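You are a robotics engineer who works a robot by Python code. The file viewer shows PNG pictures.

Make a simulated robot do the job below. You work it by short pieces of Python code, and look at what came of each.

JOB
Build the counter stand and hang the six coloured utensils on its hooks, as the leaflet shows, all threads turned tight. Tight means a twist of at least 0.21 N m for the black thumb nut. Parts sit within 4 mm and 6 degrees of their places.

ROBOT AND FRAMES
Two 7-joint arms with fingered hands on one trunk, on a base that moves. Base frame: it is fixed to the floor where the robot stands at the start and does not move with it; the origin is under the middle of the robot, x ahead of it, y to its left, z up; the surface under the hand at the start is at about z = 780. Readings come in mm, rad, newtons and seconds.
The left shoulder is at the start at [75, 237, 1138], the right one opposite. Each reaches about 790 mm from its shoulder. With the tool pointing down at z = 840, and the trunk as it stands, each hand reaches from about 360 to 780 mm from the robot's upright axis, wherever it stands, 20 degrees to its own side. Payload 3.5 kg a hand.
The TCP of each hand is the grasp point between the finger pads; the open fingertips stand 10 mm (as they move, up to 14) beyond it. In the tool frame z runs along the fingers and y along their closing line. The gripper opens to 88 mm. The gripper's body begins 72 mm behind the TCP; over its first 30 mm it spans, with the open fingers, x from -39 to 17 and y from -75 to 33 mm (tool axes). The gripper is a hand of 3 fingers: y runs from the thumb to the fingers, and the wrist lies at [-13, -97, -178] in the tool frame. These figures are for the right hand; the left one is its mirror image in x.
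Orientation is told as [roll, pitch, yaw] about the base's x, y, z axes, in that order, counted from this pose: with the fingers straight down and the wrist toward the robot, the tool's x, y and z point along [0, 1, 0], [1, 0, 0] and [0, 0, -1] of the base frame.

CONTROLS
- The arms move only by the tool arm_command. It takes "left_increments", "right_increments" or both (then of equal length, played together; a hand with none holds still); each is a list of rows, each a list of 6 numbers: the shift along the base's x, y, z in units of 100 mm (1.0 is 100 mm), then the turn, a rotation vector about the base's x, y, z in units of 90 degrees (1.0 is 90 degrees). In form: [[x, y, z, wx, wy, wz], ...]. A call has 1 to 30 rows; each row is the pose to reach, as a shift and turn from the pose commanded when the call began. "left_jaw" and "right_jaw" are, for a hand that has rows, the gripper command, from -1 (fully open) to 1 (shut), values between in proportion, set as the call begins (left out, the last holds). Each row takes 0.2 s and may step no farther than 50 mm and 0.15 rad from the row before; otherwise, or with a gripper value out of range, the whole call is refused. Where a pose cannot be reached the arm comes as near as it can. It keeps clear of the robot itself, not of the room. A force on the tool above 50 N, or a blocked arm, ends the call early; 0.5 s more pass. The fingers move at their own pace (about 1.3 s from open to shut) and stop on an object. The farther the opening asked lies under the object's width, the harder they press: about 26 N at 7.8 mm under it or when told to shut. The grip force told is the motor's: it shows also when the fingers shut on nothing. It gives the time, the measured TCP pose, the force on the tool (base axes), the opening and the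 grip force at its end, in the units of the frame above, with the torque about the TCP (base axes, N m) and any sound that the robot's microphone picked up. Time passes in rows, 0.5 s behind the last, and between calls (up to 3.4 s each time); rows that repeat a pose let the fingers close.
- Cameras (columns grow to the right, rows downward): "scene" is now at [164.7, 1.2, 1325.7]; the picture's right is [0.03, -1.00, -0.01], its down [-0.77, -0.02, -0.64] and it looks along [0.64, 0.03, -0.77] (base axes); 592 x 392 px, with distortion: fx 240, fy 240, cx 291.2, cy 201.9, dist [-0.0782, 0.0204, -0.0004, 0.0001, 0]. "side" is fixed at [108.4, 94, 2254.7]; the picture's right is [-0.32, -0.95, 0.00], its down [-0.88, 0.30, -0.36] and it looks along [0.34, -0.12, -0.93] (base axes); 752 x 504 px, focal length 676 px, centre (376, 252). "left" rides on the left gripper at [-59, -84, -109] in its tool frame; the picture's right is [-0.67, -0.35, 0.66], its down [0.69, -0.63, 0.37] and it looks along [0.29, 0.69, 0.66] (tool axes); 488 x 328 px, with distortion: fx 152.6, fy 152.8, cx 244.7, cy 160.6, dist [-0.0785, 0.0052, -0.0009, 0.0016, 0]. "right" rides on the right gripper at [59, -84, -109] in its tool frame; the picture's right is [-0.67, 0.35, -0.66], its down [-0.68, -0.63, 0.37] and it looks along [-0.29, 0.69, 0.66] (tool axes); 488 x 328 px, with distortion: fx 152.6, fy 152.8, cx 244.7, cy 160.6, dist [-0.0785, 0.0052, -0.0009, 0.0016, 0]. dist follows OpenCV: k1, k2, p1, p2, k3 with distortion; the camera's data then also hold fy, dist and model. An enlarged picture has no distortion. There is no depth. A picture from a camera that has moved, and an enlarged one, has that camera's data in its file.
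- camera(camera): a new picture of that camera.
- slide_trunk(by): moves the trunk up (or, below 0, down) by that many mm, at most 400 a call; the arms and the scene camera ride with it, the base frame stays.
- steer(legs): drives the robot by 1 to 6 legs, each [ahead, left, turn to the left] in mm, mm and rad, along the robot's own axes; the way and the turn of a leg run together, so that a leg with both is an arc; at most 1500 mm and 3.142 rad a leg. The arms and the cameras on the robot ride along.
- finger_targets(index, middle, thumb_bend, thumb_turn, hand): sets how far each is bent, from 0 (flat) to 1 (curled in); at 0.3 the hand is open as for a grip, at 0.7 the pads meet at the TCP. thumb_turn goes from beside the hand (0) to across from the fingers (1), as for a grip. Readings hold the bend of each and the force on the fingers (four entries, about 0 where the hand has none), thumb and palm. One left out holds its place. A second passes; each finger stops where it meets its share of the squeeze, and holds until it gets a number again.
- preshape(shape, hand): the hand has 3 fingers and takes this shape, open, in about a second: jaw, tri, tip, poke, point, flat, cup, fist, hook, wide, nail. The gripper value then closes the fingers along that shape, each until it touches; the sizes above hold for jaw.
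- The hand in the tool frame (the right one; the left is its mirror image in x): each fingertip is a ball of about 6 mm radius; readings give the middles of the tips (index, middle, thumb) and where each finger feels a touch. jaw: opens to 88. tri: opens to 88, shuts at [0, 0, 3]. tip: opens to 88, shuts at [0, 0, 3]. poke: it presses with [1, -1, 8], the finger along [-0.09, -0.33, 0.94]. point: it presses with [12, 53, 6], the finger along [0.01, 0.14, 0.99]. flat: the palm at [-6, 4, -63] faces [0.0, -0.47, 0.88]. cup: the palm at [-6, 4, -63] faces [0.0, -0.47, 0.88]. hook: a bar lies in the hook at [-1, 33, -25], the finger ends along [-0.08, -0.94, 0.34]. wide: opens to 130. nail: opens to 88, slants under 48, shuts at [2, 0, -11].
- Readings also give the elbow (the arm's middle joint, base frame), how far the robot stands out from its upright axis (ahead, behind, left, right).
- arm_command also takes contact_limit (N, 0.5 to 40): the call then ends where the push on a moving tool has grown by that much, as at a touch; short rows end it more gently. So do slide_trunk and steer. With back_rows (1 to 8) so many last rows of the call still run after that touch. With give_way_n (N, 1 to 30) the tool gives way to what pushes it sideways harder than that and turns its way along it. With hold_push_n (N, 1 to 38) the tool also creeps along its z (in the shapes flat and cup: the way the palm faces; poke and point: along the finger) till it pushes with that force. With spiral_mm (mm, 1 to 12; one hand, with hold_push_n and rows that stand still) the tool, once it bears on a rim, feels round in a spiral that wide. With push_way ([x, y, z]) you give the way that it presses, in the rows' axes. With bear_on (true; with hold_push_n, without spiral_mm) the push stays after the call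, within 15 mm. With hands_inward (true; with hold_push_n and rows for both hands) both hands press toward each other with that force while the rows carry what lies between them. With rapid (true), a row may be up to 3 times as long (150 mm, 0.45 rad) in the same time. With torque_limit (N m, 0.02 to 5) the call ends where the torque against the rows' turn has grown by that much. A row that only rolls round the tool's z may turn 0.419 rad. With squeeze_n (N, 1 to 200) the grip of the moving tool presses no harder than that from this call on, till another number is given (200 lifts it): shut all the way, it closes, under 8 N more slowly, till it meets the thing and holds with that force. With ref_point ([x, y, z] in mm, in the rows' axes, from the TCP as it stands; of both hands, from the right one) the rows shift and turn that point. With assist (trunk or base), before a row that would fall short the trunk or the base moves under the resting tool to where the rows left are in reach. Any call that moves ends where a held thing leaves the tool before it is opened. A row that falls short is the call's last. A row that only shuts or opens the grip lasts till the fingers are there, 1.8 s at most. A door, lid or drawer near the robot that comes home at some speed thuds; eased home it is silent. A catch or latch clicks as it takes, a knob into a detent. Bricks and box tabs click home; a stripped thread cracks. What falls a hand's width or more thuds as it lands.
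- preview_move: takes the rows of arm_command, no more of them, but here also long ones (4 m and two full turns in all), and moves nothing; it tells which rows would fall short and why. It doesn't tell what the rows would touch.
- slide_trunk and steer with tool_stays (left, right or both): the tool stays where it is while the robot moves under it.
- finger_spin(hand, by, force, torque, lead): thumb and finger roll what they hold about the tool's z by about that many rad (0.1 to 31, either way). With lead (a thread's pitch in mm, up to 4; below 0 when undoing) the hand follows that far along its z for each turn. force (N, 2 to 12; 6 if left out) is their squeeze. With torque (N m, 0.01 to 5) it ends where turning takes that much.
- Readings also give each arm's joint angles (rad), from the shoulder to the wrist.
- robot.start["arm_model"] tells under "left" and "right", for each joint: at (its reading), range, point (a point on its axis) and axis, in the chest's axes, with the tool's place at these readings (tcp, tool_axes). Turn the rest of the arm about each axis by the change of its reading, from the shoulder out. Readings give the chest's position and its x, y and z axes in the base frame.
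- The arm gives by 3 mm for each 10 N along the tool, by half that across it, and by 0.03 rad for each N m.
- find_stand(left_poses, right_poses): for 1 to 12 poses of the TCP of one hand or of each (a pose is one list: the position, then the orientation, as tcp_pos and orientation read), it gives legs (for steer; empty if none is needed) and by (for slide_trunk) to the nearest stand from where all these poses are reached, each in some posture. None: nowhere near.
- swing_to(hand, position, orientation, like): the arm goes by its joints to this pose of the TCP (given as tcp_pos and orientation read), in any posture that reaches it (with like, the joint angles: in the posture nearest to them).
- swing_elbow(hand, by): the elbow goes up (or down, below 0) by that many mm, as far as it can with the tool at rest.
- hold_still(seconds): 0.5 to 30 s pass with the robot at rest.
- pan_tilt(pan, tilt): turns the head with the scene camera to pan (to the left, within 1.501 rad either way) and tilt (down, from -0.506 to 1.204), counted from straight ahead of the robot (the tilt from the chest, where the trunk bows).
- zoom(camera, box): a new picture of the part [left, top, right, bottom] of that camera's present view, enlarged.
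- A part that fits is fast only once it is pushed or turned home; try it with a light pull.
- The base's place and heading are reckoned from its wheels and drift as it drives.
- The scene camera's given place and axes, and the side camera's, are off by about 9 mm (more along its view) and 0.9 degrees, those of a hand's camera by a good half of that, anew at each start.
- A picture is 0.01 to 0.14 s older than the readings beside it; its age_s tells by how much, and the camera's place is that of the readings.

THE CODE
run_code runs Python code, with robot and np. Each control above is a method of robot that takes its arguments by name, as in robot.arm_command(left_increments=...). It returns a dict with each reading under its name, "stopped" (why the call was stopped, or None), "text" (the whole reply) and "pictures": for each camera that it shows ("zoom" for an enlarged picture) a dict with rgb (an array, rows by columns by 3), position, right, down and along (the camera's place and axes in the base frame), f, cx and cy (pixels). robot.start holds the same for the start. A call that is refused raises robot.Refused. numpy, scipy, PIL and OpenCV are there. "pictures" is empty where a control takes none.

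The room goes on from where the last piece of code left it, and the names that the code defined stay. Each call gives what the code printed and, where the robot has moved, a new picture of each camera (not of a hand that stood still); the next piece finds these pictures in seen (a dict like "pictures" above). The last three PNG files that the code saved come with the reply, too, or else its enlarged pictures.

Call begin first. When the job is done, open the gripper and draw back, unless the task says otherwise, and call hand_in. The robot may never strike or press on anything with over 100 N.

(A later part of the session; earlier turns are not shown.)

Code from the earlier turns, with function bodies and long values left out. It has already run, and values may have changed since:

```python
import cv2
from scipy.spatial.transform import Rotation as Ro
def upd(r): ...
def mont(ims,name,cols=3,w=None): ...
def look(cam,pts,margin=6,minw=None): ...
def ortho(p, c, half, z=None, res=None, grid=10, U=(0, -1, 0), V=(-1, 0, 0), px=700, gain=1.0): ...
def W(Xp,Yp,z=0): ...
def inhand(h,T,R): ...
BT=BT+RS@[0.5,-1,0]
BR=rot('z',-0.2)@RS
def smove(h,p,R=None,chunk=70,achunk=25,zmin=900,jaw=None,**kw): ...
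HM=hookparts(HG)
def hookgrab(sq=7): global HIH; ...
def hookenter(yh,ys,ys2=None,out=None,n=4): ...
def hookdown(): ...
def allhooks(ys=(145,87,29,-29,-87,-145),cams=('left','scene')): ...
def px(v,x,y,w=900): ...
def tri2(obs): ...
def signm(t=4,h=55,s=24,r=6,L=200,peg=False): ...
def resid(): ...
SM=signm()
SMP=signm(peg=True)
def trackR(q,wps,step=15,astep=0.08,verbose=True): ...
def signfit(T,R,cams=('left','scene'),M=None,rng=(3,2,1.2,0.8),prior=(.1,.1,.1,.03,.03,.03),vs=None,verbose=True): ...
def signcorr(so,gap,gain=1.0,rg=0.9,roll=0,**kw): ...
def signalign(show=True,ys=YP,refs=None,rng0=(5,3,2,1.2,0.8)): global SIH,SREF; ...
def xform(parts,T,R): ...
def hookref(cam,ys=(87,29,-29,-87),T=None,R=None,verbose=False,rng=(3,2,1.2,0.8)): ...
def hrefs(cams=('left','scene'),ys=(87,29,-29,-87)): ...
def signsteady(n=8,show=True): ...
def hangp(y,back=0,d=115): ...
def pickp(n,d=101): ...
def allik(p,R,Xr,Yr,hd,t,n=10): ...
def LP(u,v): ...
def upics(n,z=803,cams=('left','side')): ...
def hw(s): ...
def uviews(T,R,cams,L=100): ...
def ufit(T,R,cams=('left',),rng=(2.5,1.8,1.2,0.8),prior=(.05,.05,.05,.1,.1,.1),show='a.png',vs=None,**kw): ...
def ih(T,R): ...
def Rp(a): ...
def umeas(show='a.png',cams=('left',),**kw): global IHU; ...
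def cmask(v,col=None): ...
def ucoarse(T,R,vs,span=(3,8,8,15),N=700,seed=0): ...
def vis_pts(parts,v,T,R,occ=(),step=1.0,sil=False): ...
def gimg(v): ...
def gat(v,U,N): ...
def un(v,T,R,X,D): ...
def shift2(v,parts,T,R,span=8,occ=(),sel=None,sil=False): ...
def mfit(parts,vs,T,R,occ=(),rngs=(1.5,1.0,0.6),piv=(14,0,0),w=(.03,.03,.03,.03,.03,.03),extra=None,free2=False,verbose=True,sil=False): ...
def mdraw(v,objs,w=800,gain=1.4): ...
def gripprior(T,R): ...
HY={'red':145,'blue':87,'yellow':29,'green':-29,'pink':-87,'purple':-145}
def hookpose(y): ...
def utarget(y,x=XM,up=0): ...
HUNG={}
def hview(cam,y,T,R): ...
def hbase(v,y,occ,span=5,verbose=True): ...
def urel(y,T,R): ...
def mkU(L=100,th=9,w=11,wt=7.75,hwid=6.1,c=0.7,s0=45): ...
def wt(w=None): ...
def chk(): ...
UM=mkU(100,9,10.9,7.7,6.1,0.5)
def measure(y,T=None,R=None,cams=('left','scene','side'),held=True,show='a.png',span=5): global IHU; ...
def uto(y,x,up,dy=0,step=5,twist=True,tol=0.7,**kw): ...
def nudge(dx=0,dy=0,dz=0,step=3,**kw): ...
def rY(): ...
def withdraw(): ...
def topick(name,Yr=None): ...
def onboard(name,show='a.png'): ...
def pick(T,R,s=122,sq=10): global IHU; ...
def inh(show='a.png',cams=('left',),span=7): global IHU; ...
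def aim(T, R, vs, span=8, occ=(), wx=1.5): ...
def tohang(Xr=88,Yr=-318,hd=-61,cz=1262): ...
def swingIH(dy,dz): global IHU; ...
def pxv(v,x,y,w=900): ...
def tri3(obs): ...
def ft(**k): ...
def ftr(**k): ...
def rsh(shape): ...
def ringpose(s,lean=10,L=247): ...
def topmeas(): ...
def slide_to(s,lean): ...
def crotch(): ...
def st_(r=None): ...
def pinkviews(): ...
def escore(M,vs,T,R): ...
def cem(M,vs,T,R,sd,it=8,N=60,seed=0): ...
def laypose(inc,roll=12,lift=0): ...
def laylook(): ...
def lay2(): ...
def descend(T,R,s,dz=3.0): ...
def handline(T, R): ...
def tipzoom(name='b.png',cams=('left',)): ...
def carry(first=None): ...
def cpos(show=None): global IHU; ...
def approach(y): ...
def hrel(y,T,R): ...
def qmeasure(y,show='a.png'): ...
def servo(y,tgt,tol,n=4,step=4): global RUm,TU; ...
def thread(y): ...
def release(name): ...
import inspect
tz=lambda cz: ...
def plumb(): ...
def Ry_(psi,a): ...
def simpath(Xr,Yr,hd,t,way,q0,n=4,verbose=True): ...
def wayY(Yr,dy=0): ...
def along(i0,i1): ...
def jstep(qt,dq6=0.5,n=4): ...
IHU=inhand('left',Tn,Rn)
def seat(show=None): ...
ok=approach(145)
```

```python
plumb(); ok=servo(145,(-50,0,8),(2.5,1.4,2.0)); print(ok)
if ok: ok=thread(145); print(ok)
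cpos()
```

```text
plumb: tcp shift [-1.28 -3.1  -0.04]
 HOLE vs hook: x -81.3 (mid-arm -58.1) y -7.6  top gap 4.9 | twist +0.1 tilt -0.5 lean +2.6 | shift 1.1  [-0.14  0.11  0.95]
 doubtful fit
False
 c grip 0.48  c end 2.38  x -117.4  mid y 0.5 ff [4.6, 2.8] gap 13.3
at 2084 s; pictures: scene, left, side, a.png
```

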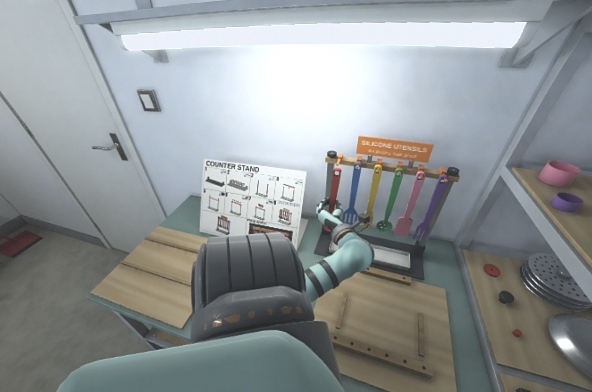

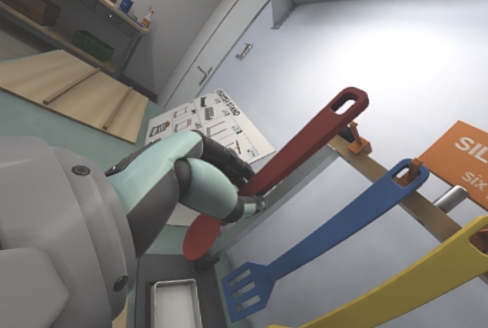

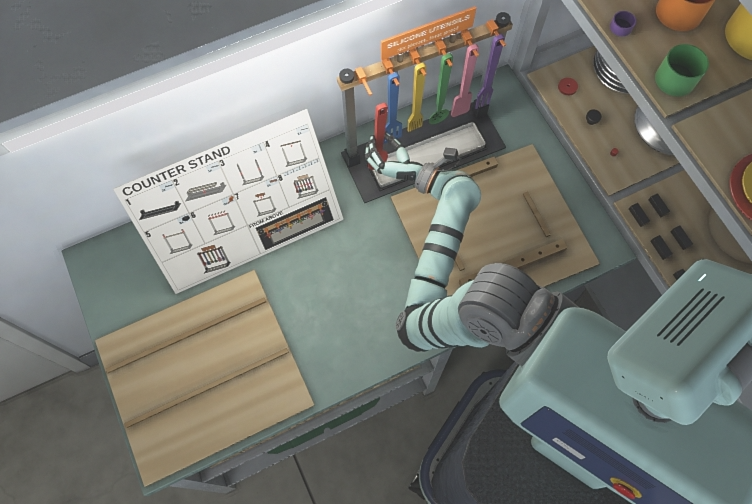

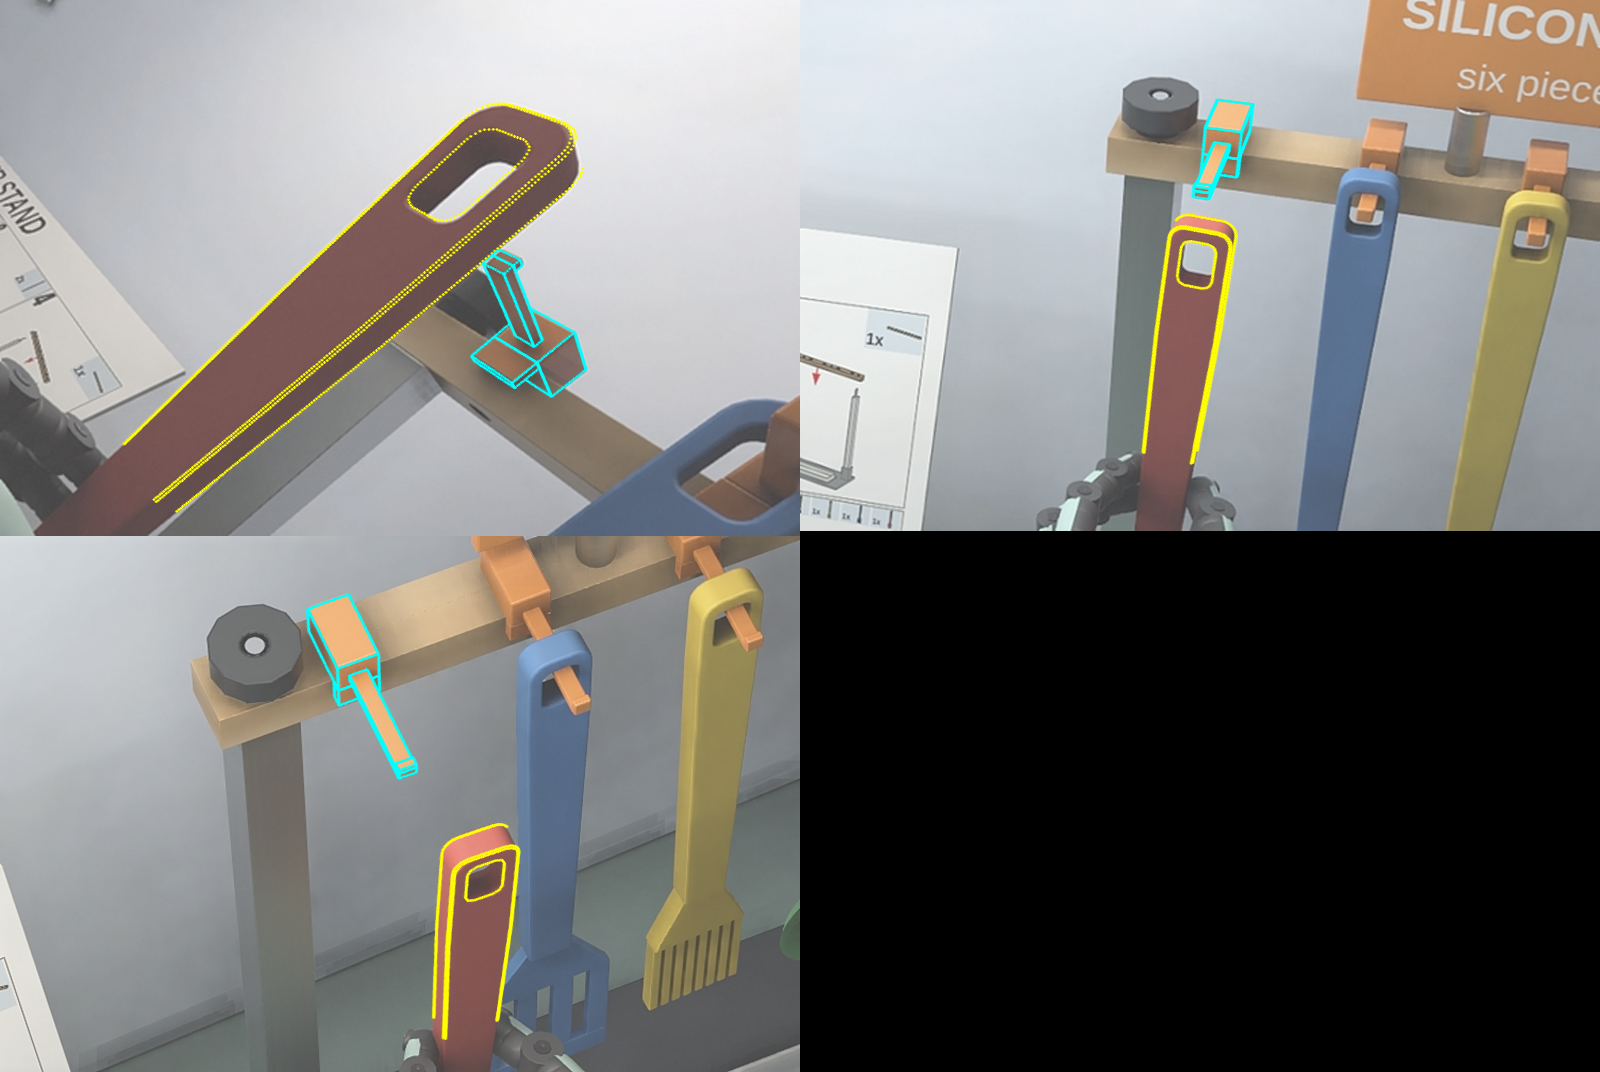

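```python
ok=servo(145,(-50,0,8),(2.5,1.6,2.0)); print(ok)
if ok: ok=thread(145); print(ok)
cpos()
```

```text
HOLE vs hook: x -81.3 (mid-arm -58.1) y -7.6  top gap 5.0 | twist +0.1 tilt -0.5 lean +2.6 | shift 1.0  [-0.14  0.19  1.03]
 moved [32.38  7.77  2.8 ] F [0.4, -0.5, 0.0] gap 12.6
 HOLE vs hook: x -51.9 (mid-arm -28.7) y +1.7  top gap 6.6 | twist +1.2 tilt -1.5 lean +1.5 | shift 0.7  [-0.14 -0.38 -0.15]
 moved [ 1.12 -2.2  -0.1 ] F [-0.5, -0.6, -0.5] gap 12.6
 HOLE vs hook: x -50.0 (mid-arm -26.8) y +0.0  top gap 7.7 | twist +0.9 tilt -1.4 lean +1.5 | shift 0.6  [-0.13  0.11  0.4 ]
True
 HOLE vs hook: x -50.1 (mid-arm -26.9) y -0.1  top gap 7.6 | twist +1.0 tilt -1.4 lean +1.5 | shift 0.6  [-0.13  0.03  0.31]
 moved [2.82 1.26 0.8 ] F [-0.6, 0.3, -0.7] gap 12.6
 HOLE vs hook: x -47.5 (mid-arm -24.3) y -0.6  top gap 7.3 | twist +1.2 tilt -1.5 lean +1.5 | shift 1.0  [-0.13 -1.74  0.08]
 moved [11.61 -0.39  0.  ] F [0.5, -0.5, -1.0] gap 13.2
 HOLE vs hook: x -33.0 (mid-arm -9.8) y +2.6  top gap 8.4 | twist +0.9 tilt -0.5 lean -0.0 | shift 0.6  [-0.04 -0.89  1.2 ]
 HOLE vs hook: x -33.0 (mid-arm -9.8) y +2.5  top gap 8.4 | twist +0.8 tilt -0.5 lean -0.0 | shift 0.6  [-0.04 -0.94  1.27]
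 moved [ 8.51 -2.53 -3.9 ] F [0.5, 0.4, -0.6] gap 13.1
 HOLE vs hook: x -24.3 (mid-arm -1.1) y +1.3  top gap 5.3 | twist -2.8 tilt -0.1 lean -0.5 | shift 1.1  [-0.04 -0.51  0.82]
 HOLE vs hook: x -24.4 (mid-arm -1.2) y +1.4  top gap 5.2 | twist -2.2 tilt -0.1 lean -0.5 | shift 0.9  [-0.04 -0.45  0.71]
 moved [ 2.14 -1.99 -4.6 ] F [1.2, -0.1, -0.4] gap 13.1
 HOLE vs hook: x -22.4 (mid-arm +0.8) y +0.2  top gap 0.9 | twist -1.9 tilt +0.3 lean -0.3 | shift 0.8  [-0.02  0.73 -0.06]
True
 c grip -0.40  c end -2.46  x -118.8  mid y -0.1 ff [5.2, 2.4] gap 13.1
at 2091 s; pictures: scene, left, side, a.png
```

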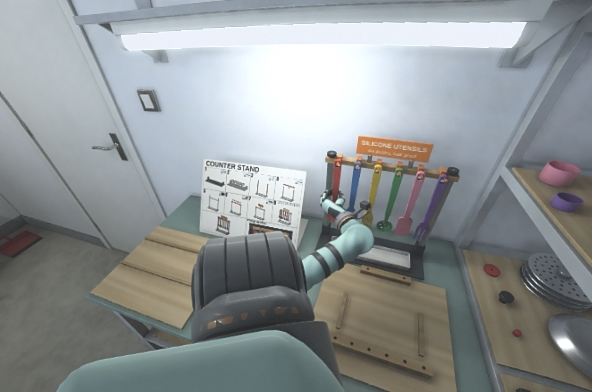

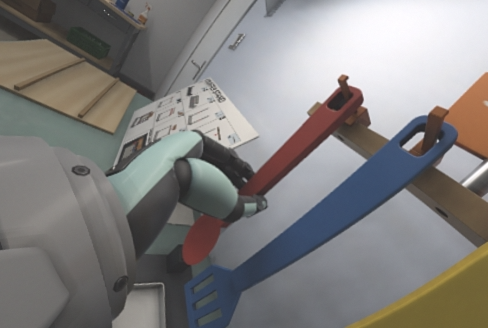

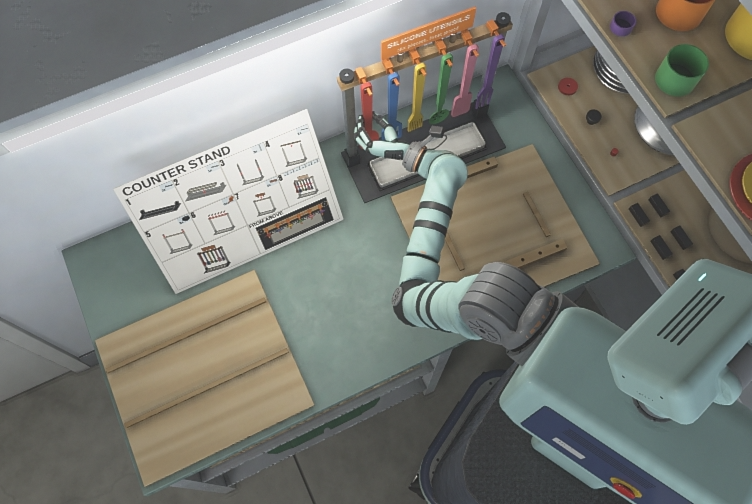

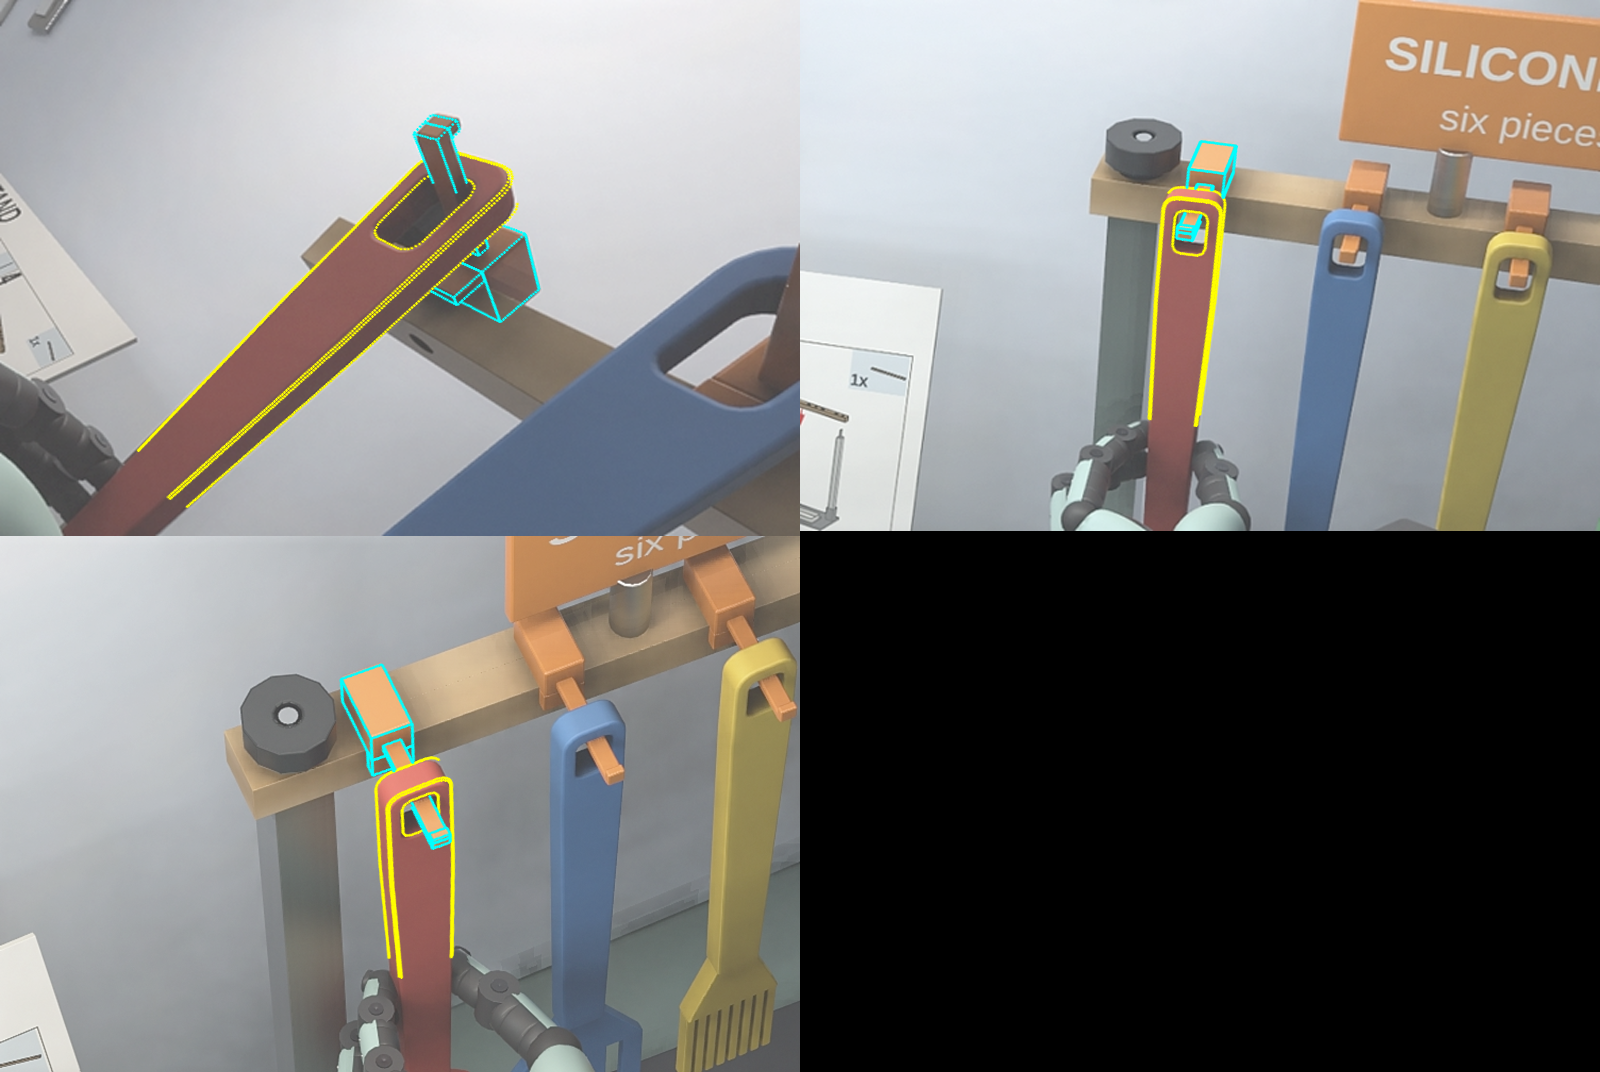

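```python
ok=release('red'); print(ok)
if ok:
    t,r=inhand('left',*HUNG['red']); print(t+r@[-t[0],0,0])
```

```text
HOLE vs hook: x -22.3 (mid-arm +0.9) y +0.2  top gap 1.0 | twist -2.0 tilt +0.2 lean -0.3 | shift 0.8  [-0.02  0.76  0.02]
 moved [-0.11 -0.09  0.  ] F [0.3, -0.6, 0.7] gap 13.1
 HOLE vs hook: x -22.2 (mid-arm +1.0) y +0.1  top gap 0.8 | twist -1.5 tilt +0.5 lean -0.5 | shift 0.7  [-0.02  0.38 -0.27]
[0.1, 0.0, 0.0, 0.0, 0.1, 0.1] [[-6.1, 22.4, 4.8], [8.8, 21.9, 3.2], [0.1, -23.3, 2.3]]
 hook seen at left [-1.    0.35  2.06] score 3.04 n 137
 hook seen at scene [-0.07 -0.8  -0.35] score 4.06 n 165
 hook seen at side [-1.51 -0.23 -0.94] score 3.46 n 232
 mfit ['278/541 0.18', '281/585 0.25', '406/574 0.13'] ('shifts', array([-0.2 ,  0.56, -0.39,  0.16, -0.36, -0.68]))
 HOLE vs hook: x -22.3 (mid-arm +0.9) y +0.3  top gap 0.9 | twist -2.2 tilt -0.1 lean -0.3
True
[-0.03  0.9   1.34]
at 2097 s; pictures: scene, left, side, a.png
```

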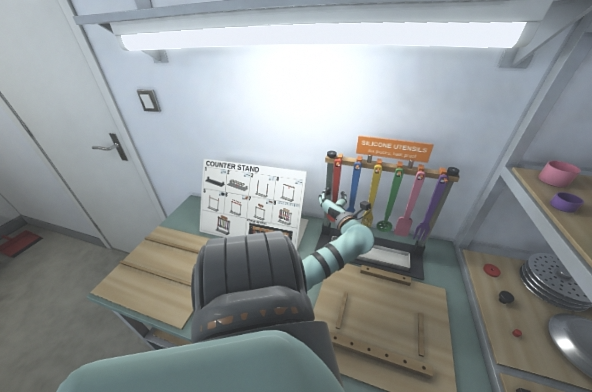

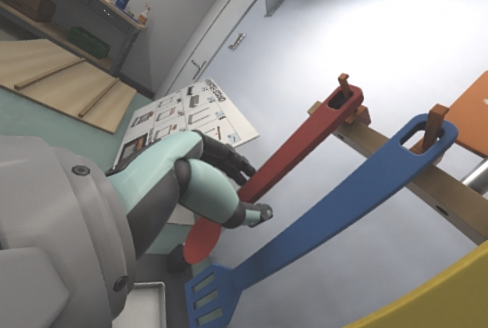

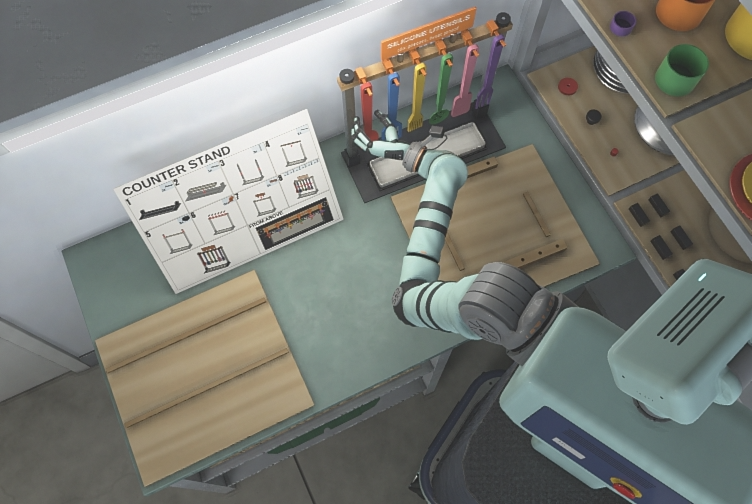

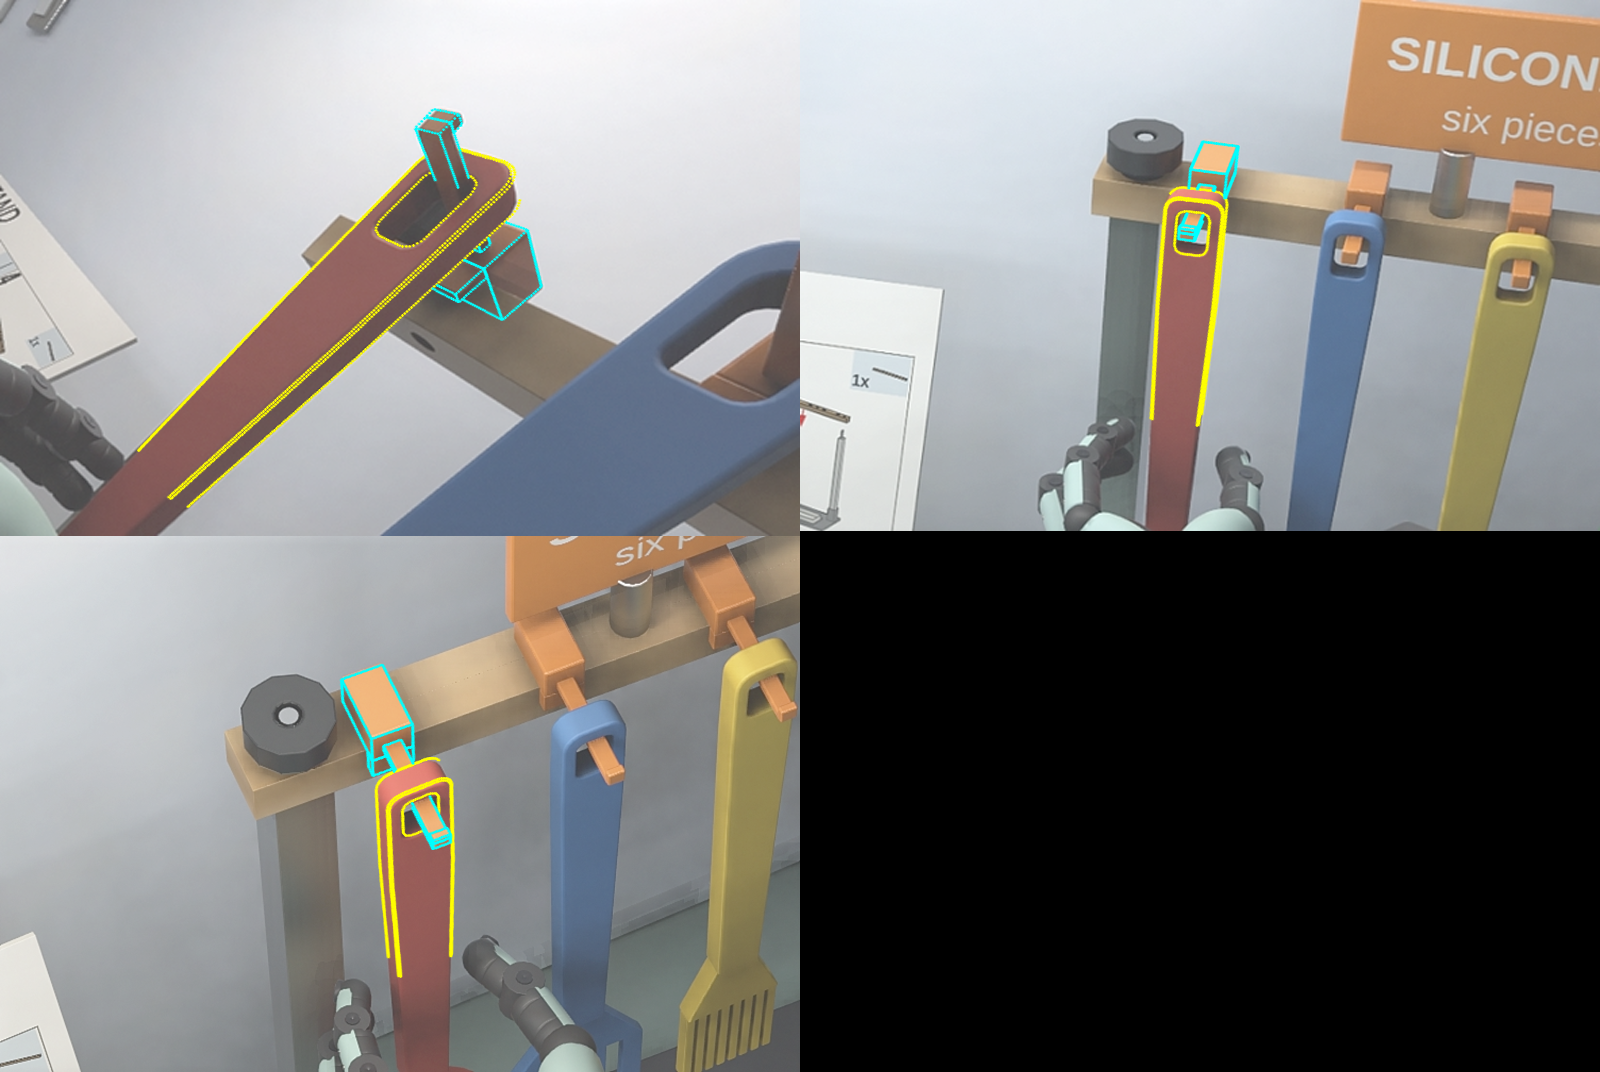

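```python
nudge(0,1,0); nudge(-30,0,0,step=6); nudge(-70,0,0,step=20)
smove('left',W(660,-130,1010),Rp(0)); upd(robot.hold_still(seconds=3))
pts=[BT+BR@[x,y,z] for x in(-100,40) for y in(-205,205) for z in(-345,85)]
v1=look('scene',pts,4); v2=look('side',pts,4)
import PIL.Image as PI
big=lambda a,k=2: cv2.resize(a,None,fx=k,fy=k,interpolation=cv2.INTER_CUBIC)
PI.fromarray(big(v1['rgb'],2.5)).save('a.png'); PI.fromarray(big(v2['rgb'],2)).save('b.png')
z=robot.zoom(camera='side',box=[180,160,345,285])['pictures']['zoom']; PI.fromarray(big(z['rgb'],2)).save('c.png')
```

```text
moved [ 1.3   1.09 -0.7 ] F [0.3, -1.1, -0.6] gap 29.8
 moved [-31.07   0.45   2.6 ] F [0.5, 0.1, -0.2] gap 29.8
 moved [-72.41   0.67  -1.7 ] F [0.0, 0.7, 0.6] gap 29.8
left: p=[ 670.02  -52.45 1010.9 ] rpy=[-90.13  -0.11  94.06] F=[0.1 0.  0.6] T=[0.02, 0.0, 0.0] gap=29.8 grip=0.1 el=[ 269.    5. 1027.] q=[-0.68, 0.22, 0.28, 2.19, 1.48, 1.66, -0.49]
at 2107 s; pictures: scene, left, side, a.png, b.png, c.png
```

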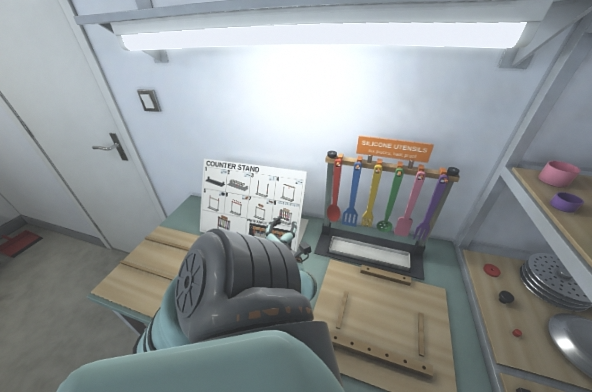

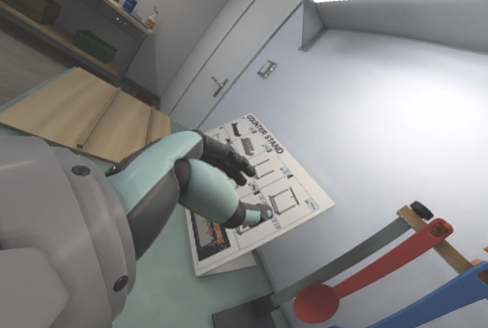

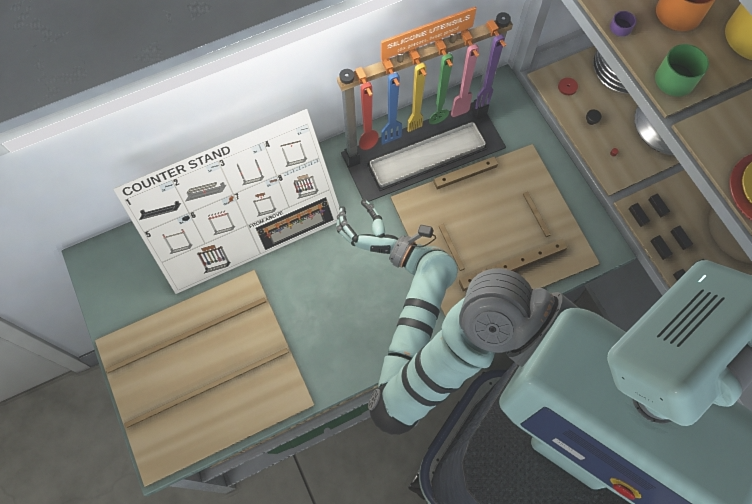

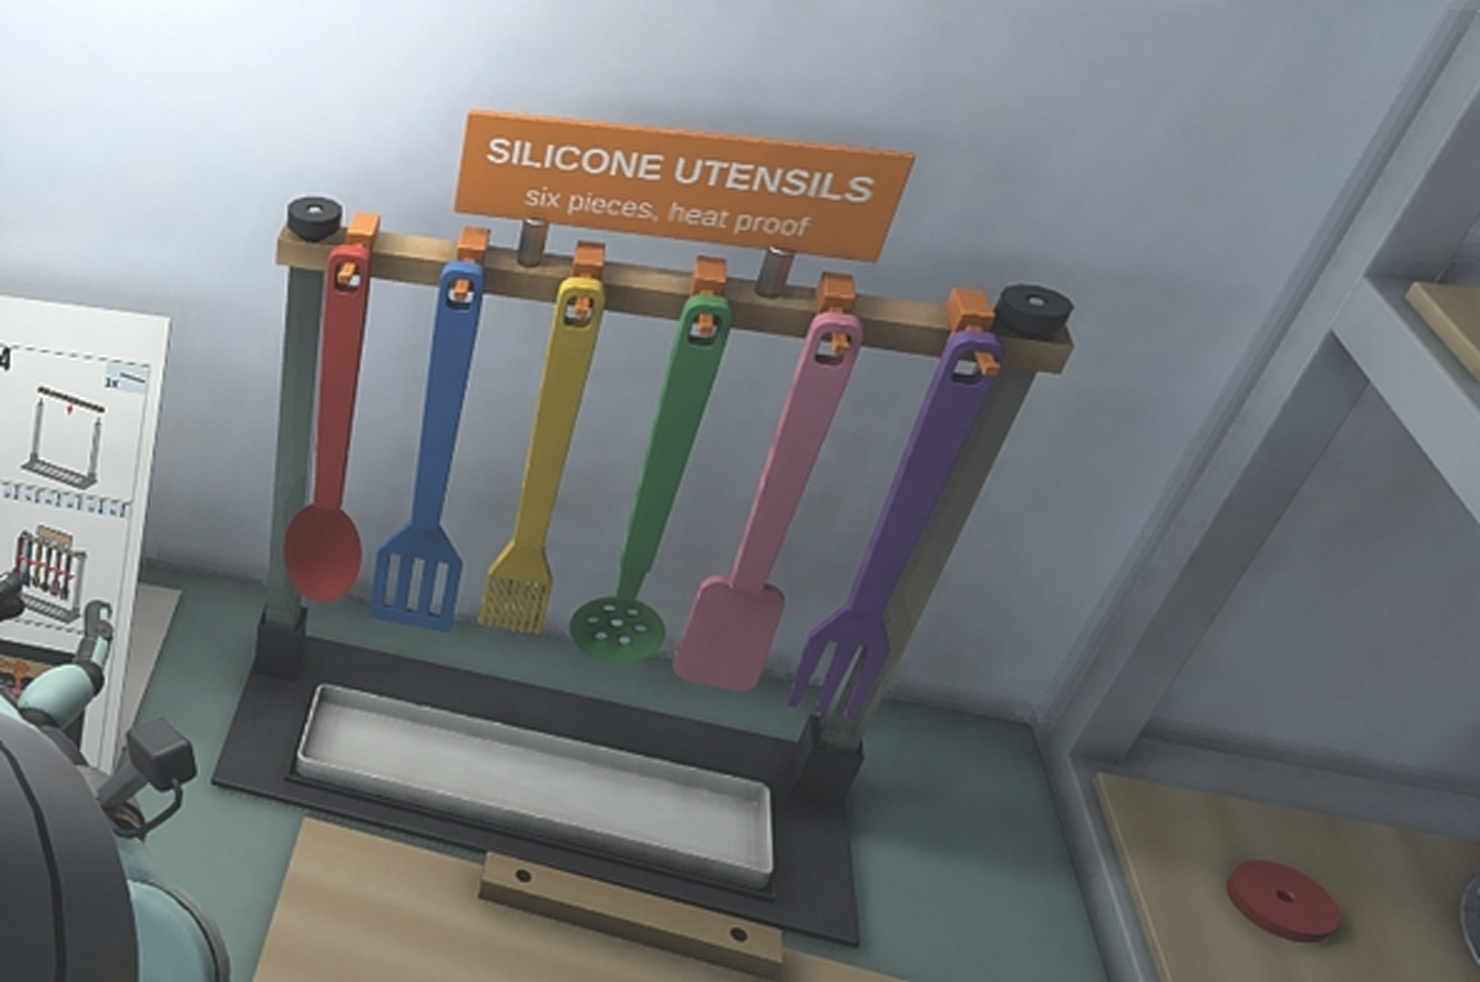

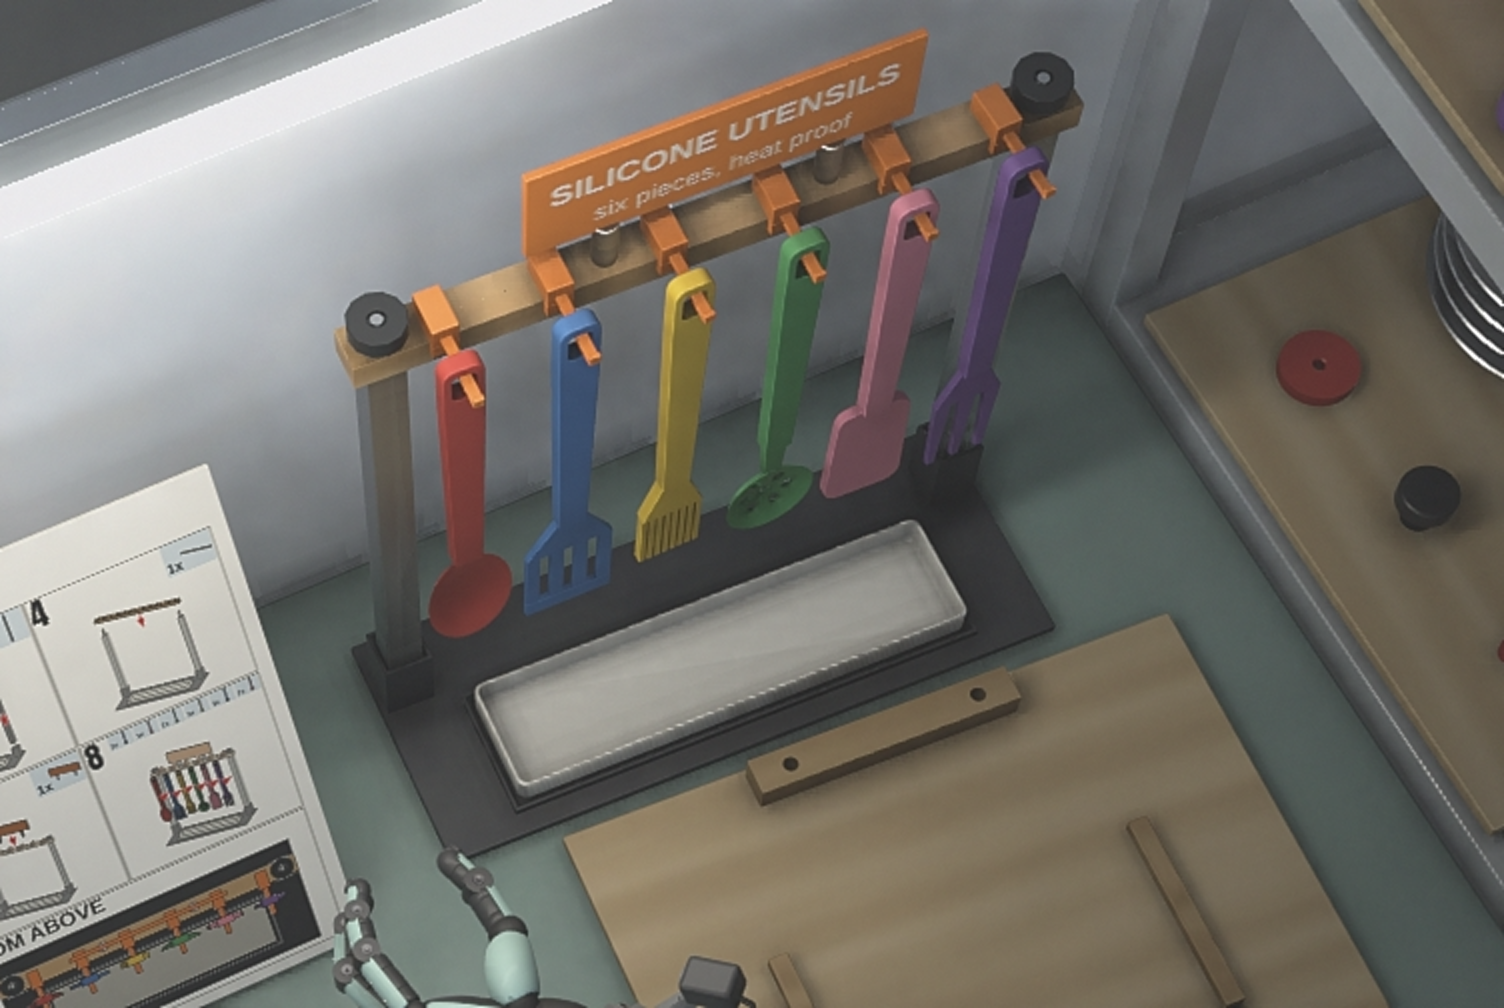

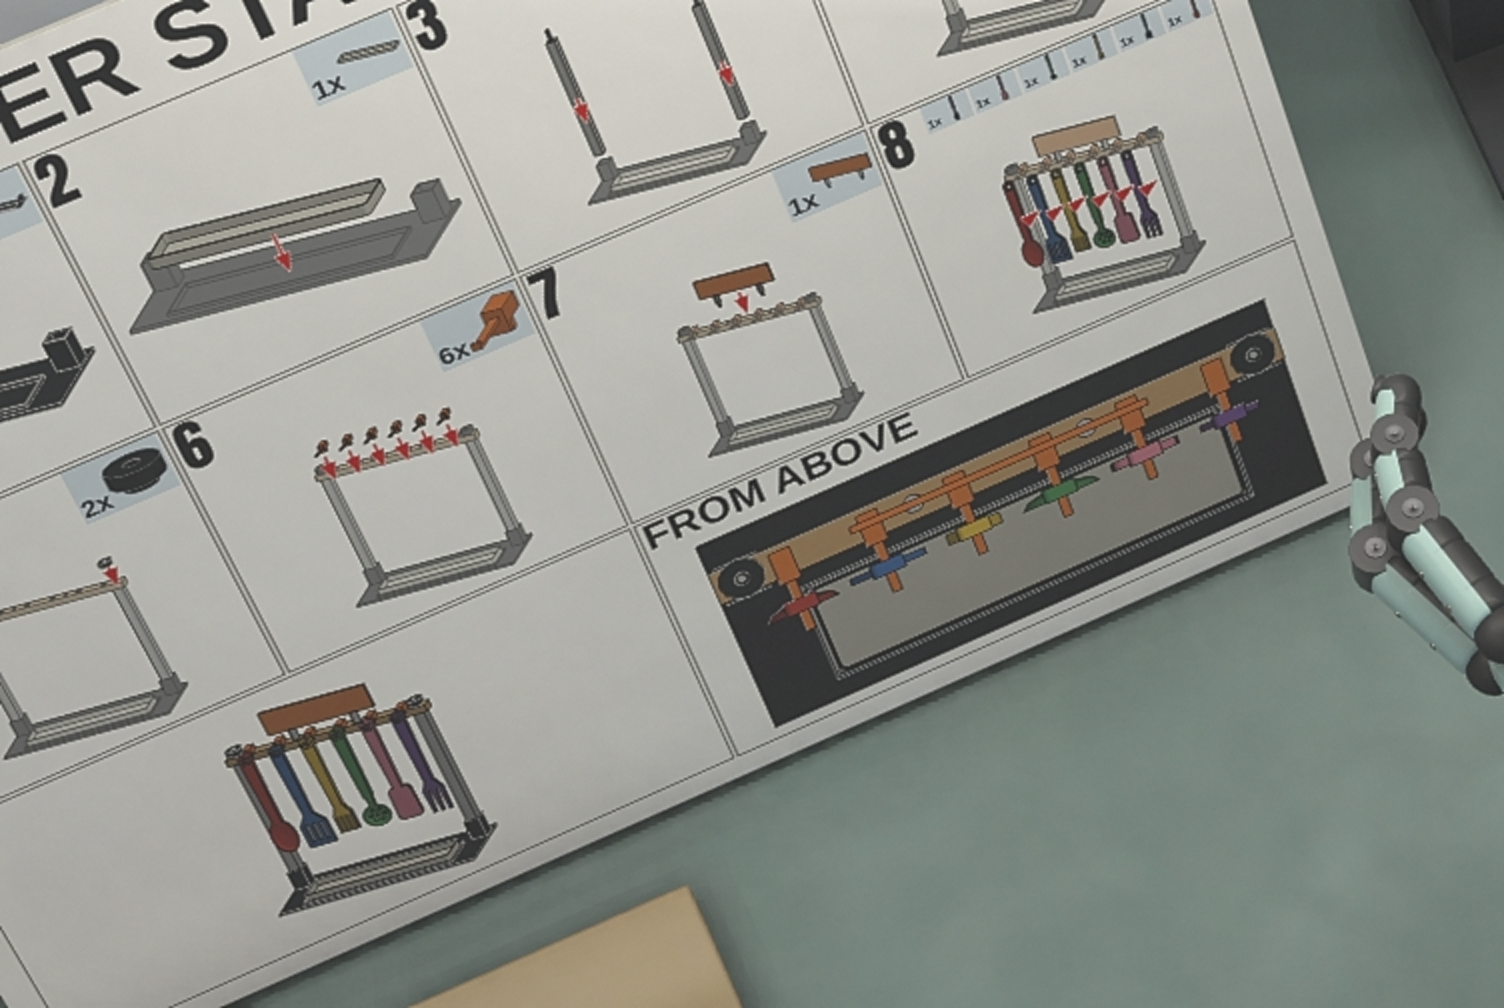

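```python
ims=[]
for n in ['red','blue','yellow','green','pink','purple']:
    y=HY[n]; c=BT+BR@[-36-2,y,11-205]
    v=look('side',[c+BR@[0,a,b] for a in(-34,34) for b in(-52,52)],3)
    ims.append(ortho(v,c,(34,52),grid=10,U=-BR[:,1],V=(0,0,-1),px=400,gain=1.3))
PI.fromarray(np.vstack([np.hstack(ims[:3]),np.hstack(ims[3:])])).save('a.png')
ims=[]
for n in ['red','blue','yellow','green','pink','purple']:
    y=HY[n]; c=BT+BR@[-36,y,11.5]
    v=look('side',[c+BR@[a,b,0] for a in(-28,28) for b in(-22,22)],3)
    ims.append(ortho(v,c,(22,26),grid=5,U=-BR[:,1],V=-BR[:,0],px=440,gain=1.2))
PI.fromarray(np.vstack([np.hstack(ims[:3]),np.hstack(ims[3:])])).save('b.png')
```

```text
at 2107 s; pictures: a.png, b.png
```

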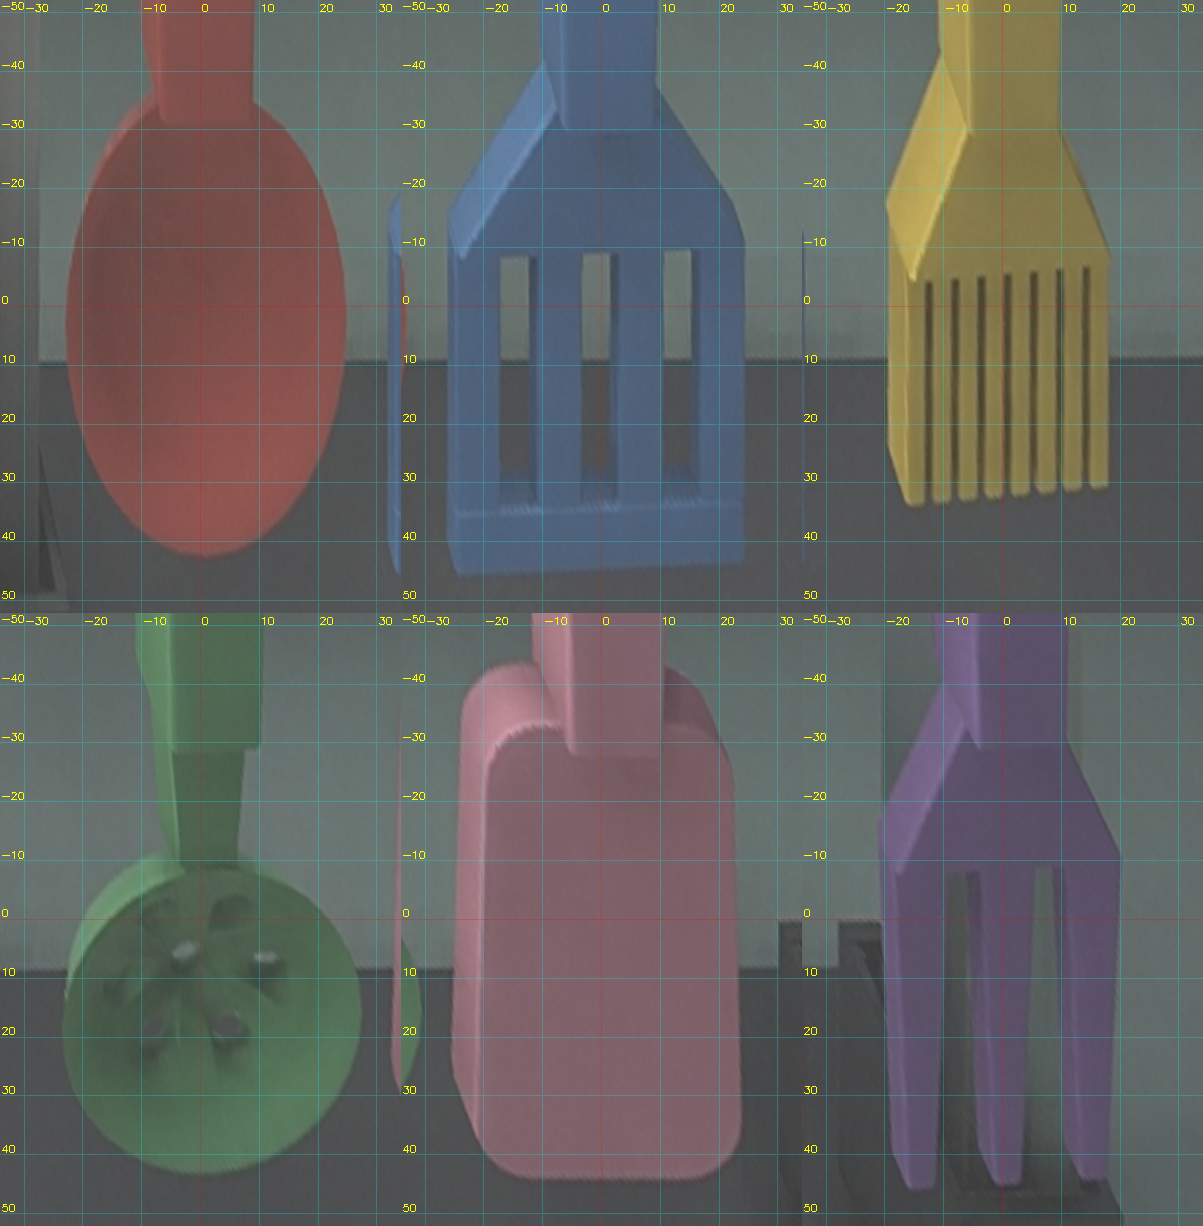

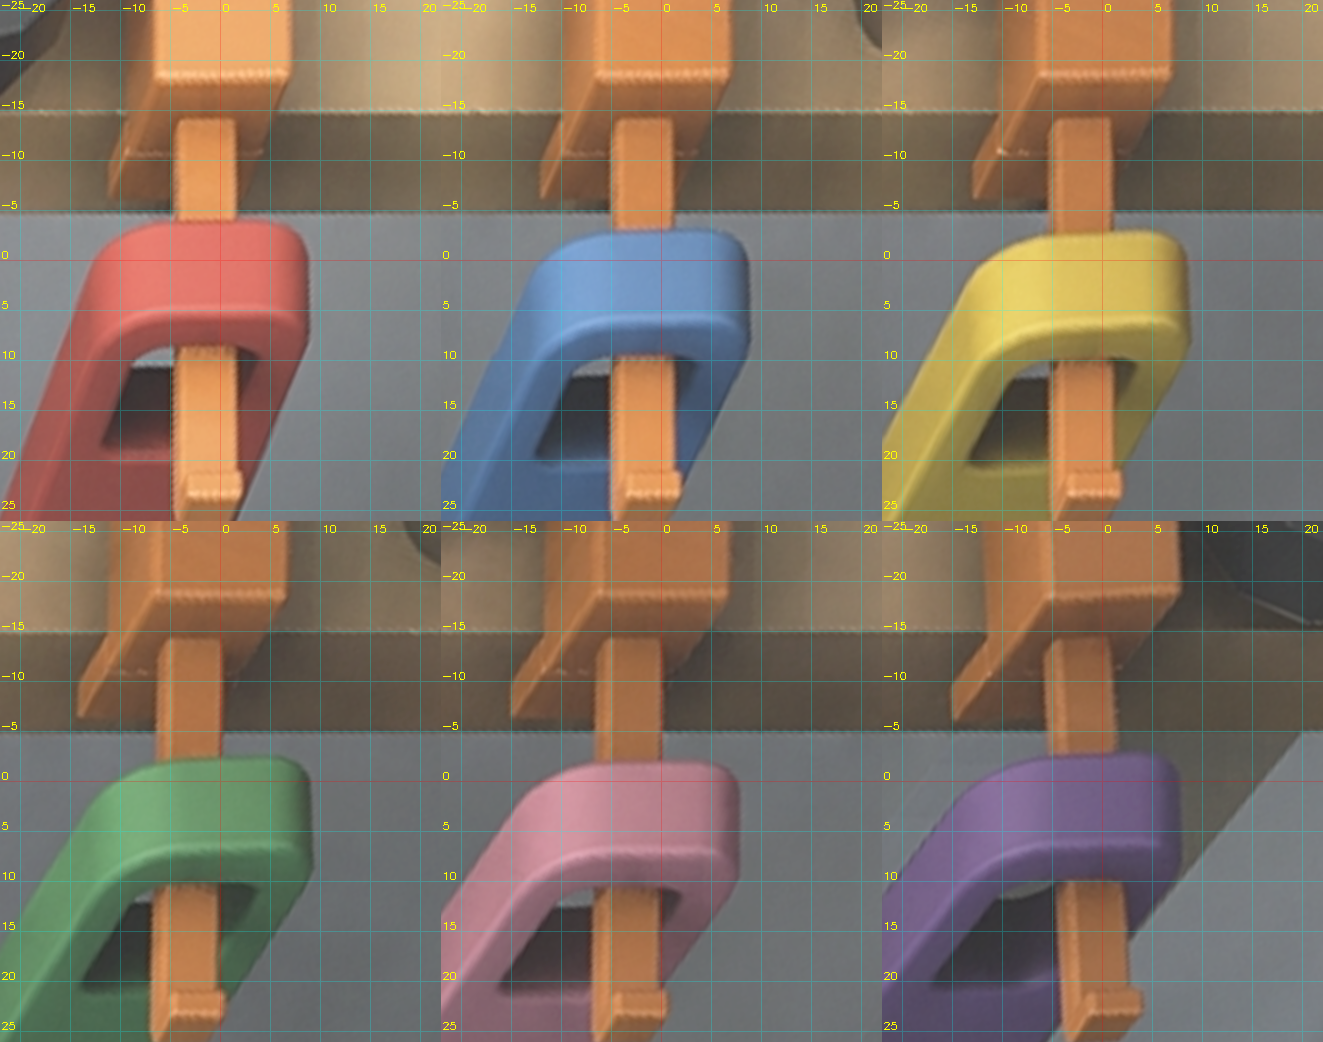

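```python
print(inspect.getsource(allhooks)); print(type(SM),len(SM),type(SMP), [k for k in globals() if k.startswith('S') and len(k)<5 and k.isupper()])
ims=[]
for y in (172,-172):
    c=BT+BR@[0,y,3]; ims.append(look('scene',[c+BR@[a,b,d] for a in(-20,20) for b in(-40,40) for d in(-30,25)],3)['rgb'])
for y in (172,-172):
    c=BT+BR@[0,y,-310]; ims.append(look('scene',[c+BR@[a,b,d] for a in(-110,20) for b in(-60,60) for d in(-30,25)],3)['rgb'])
mont(ims,'a.png',2)
v=look('scene',[BT+BR@[0,b,d] for b in(-105,105) for d in(-15,85)],3); PI.fromarray(ortho(v,BT+BR@[-2,0,35],(110,55),grid=10,U=-BR[:,1],V=(0,0,-1),px=1100)).save('b.png')
v=look('side',[BT+BR@[0,b,d] for b in(-105,105) for d in(-15,85)],3); PI.fromarray(ortho(v,BT+BR@[-2,0,35],(110,55),grid=10,U=-BR[:,1],V=(0,0,-1),px=1100)).save('c.png')
```

```text
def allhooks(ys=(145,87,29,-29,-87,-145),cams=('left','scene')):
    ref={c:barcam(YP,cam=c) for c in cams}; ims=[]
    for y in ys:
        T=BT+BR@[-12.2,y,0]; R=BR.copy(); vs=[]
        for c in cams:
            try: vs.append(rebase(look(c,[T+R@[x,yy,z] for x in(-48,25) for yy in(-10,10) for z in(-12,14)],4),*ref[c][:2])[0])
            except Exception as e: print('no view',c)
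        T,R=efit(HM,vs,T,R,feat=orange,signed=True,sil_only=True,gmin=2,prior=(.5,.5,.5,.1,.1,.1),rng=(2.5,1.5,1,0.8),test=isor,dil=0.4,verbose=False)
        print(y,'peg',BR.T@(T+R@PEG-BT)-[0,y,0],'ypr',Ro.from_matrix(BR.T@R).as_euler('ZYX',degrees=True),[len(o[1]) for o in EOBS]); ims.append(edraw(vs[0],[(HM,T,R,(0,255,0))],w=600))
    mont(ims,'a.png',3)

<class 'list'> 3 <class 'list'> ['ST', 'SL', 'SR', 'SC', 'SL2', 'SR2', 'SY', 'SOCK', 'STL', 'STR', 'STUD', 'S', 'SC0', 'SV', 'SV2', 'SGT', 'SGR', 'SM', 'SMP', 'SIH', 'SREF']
at 2107 s; pictures: a.png, b.png, c.png
```

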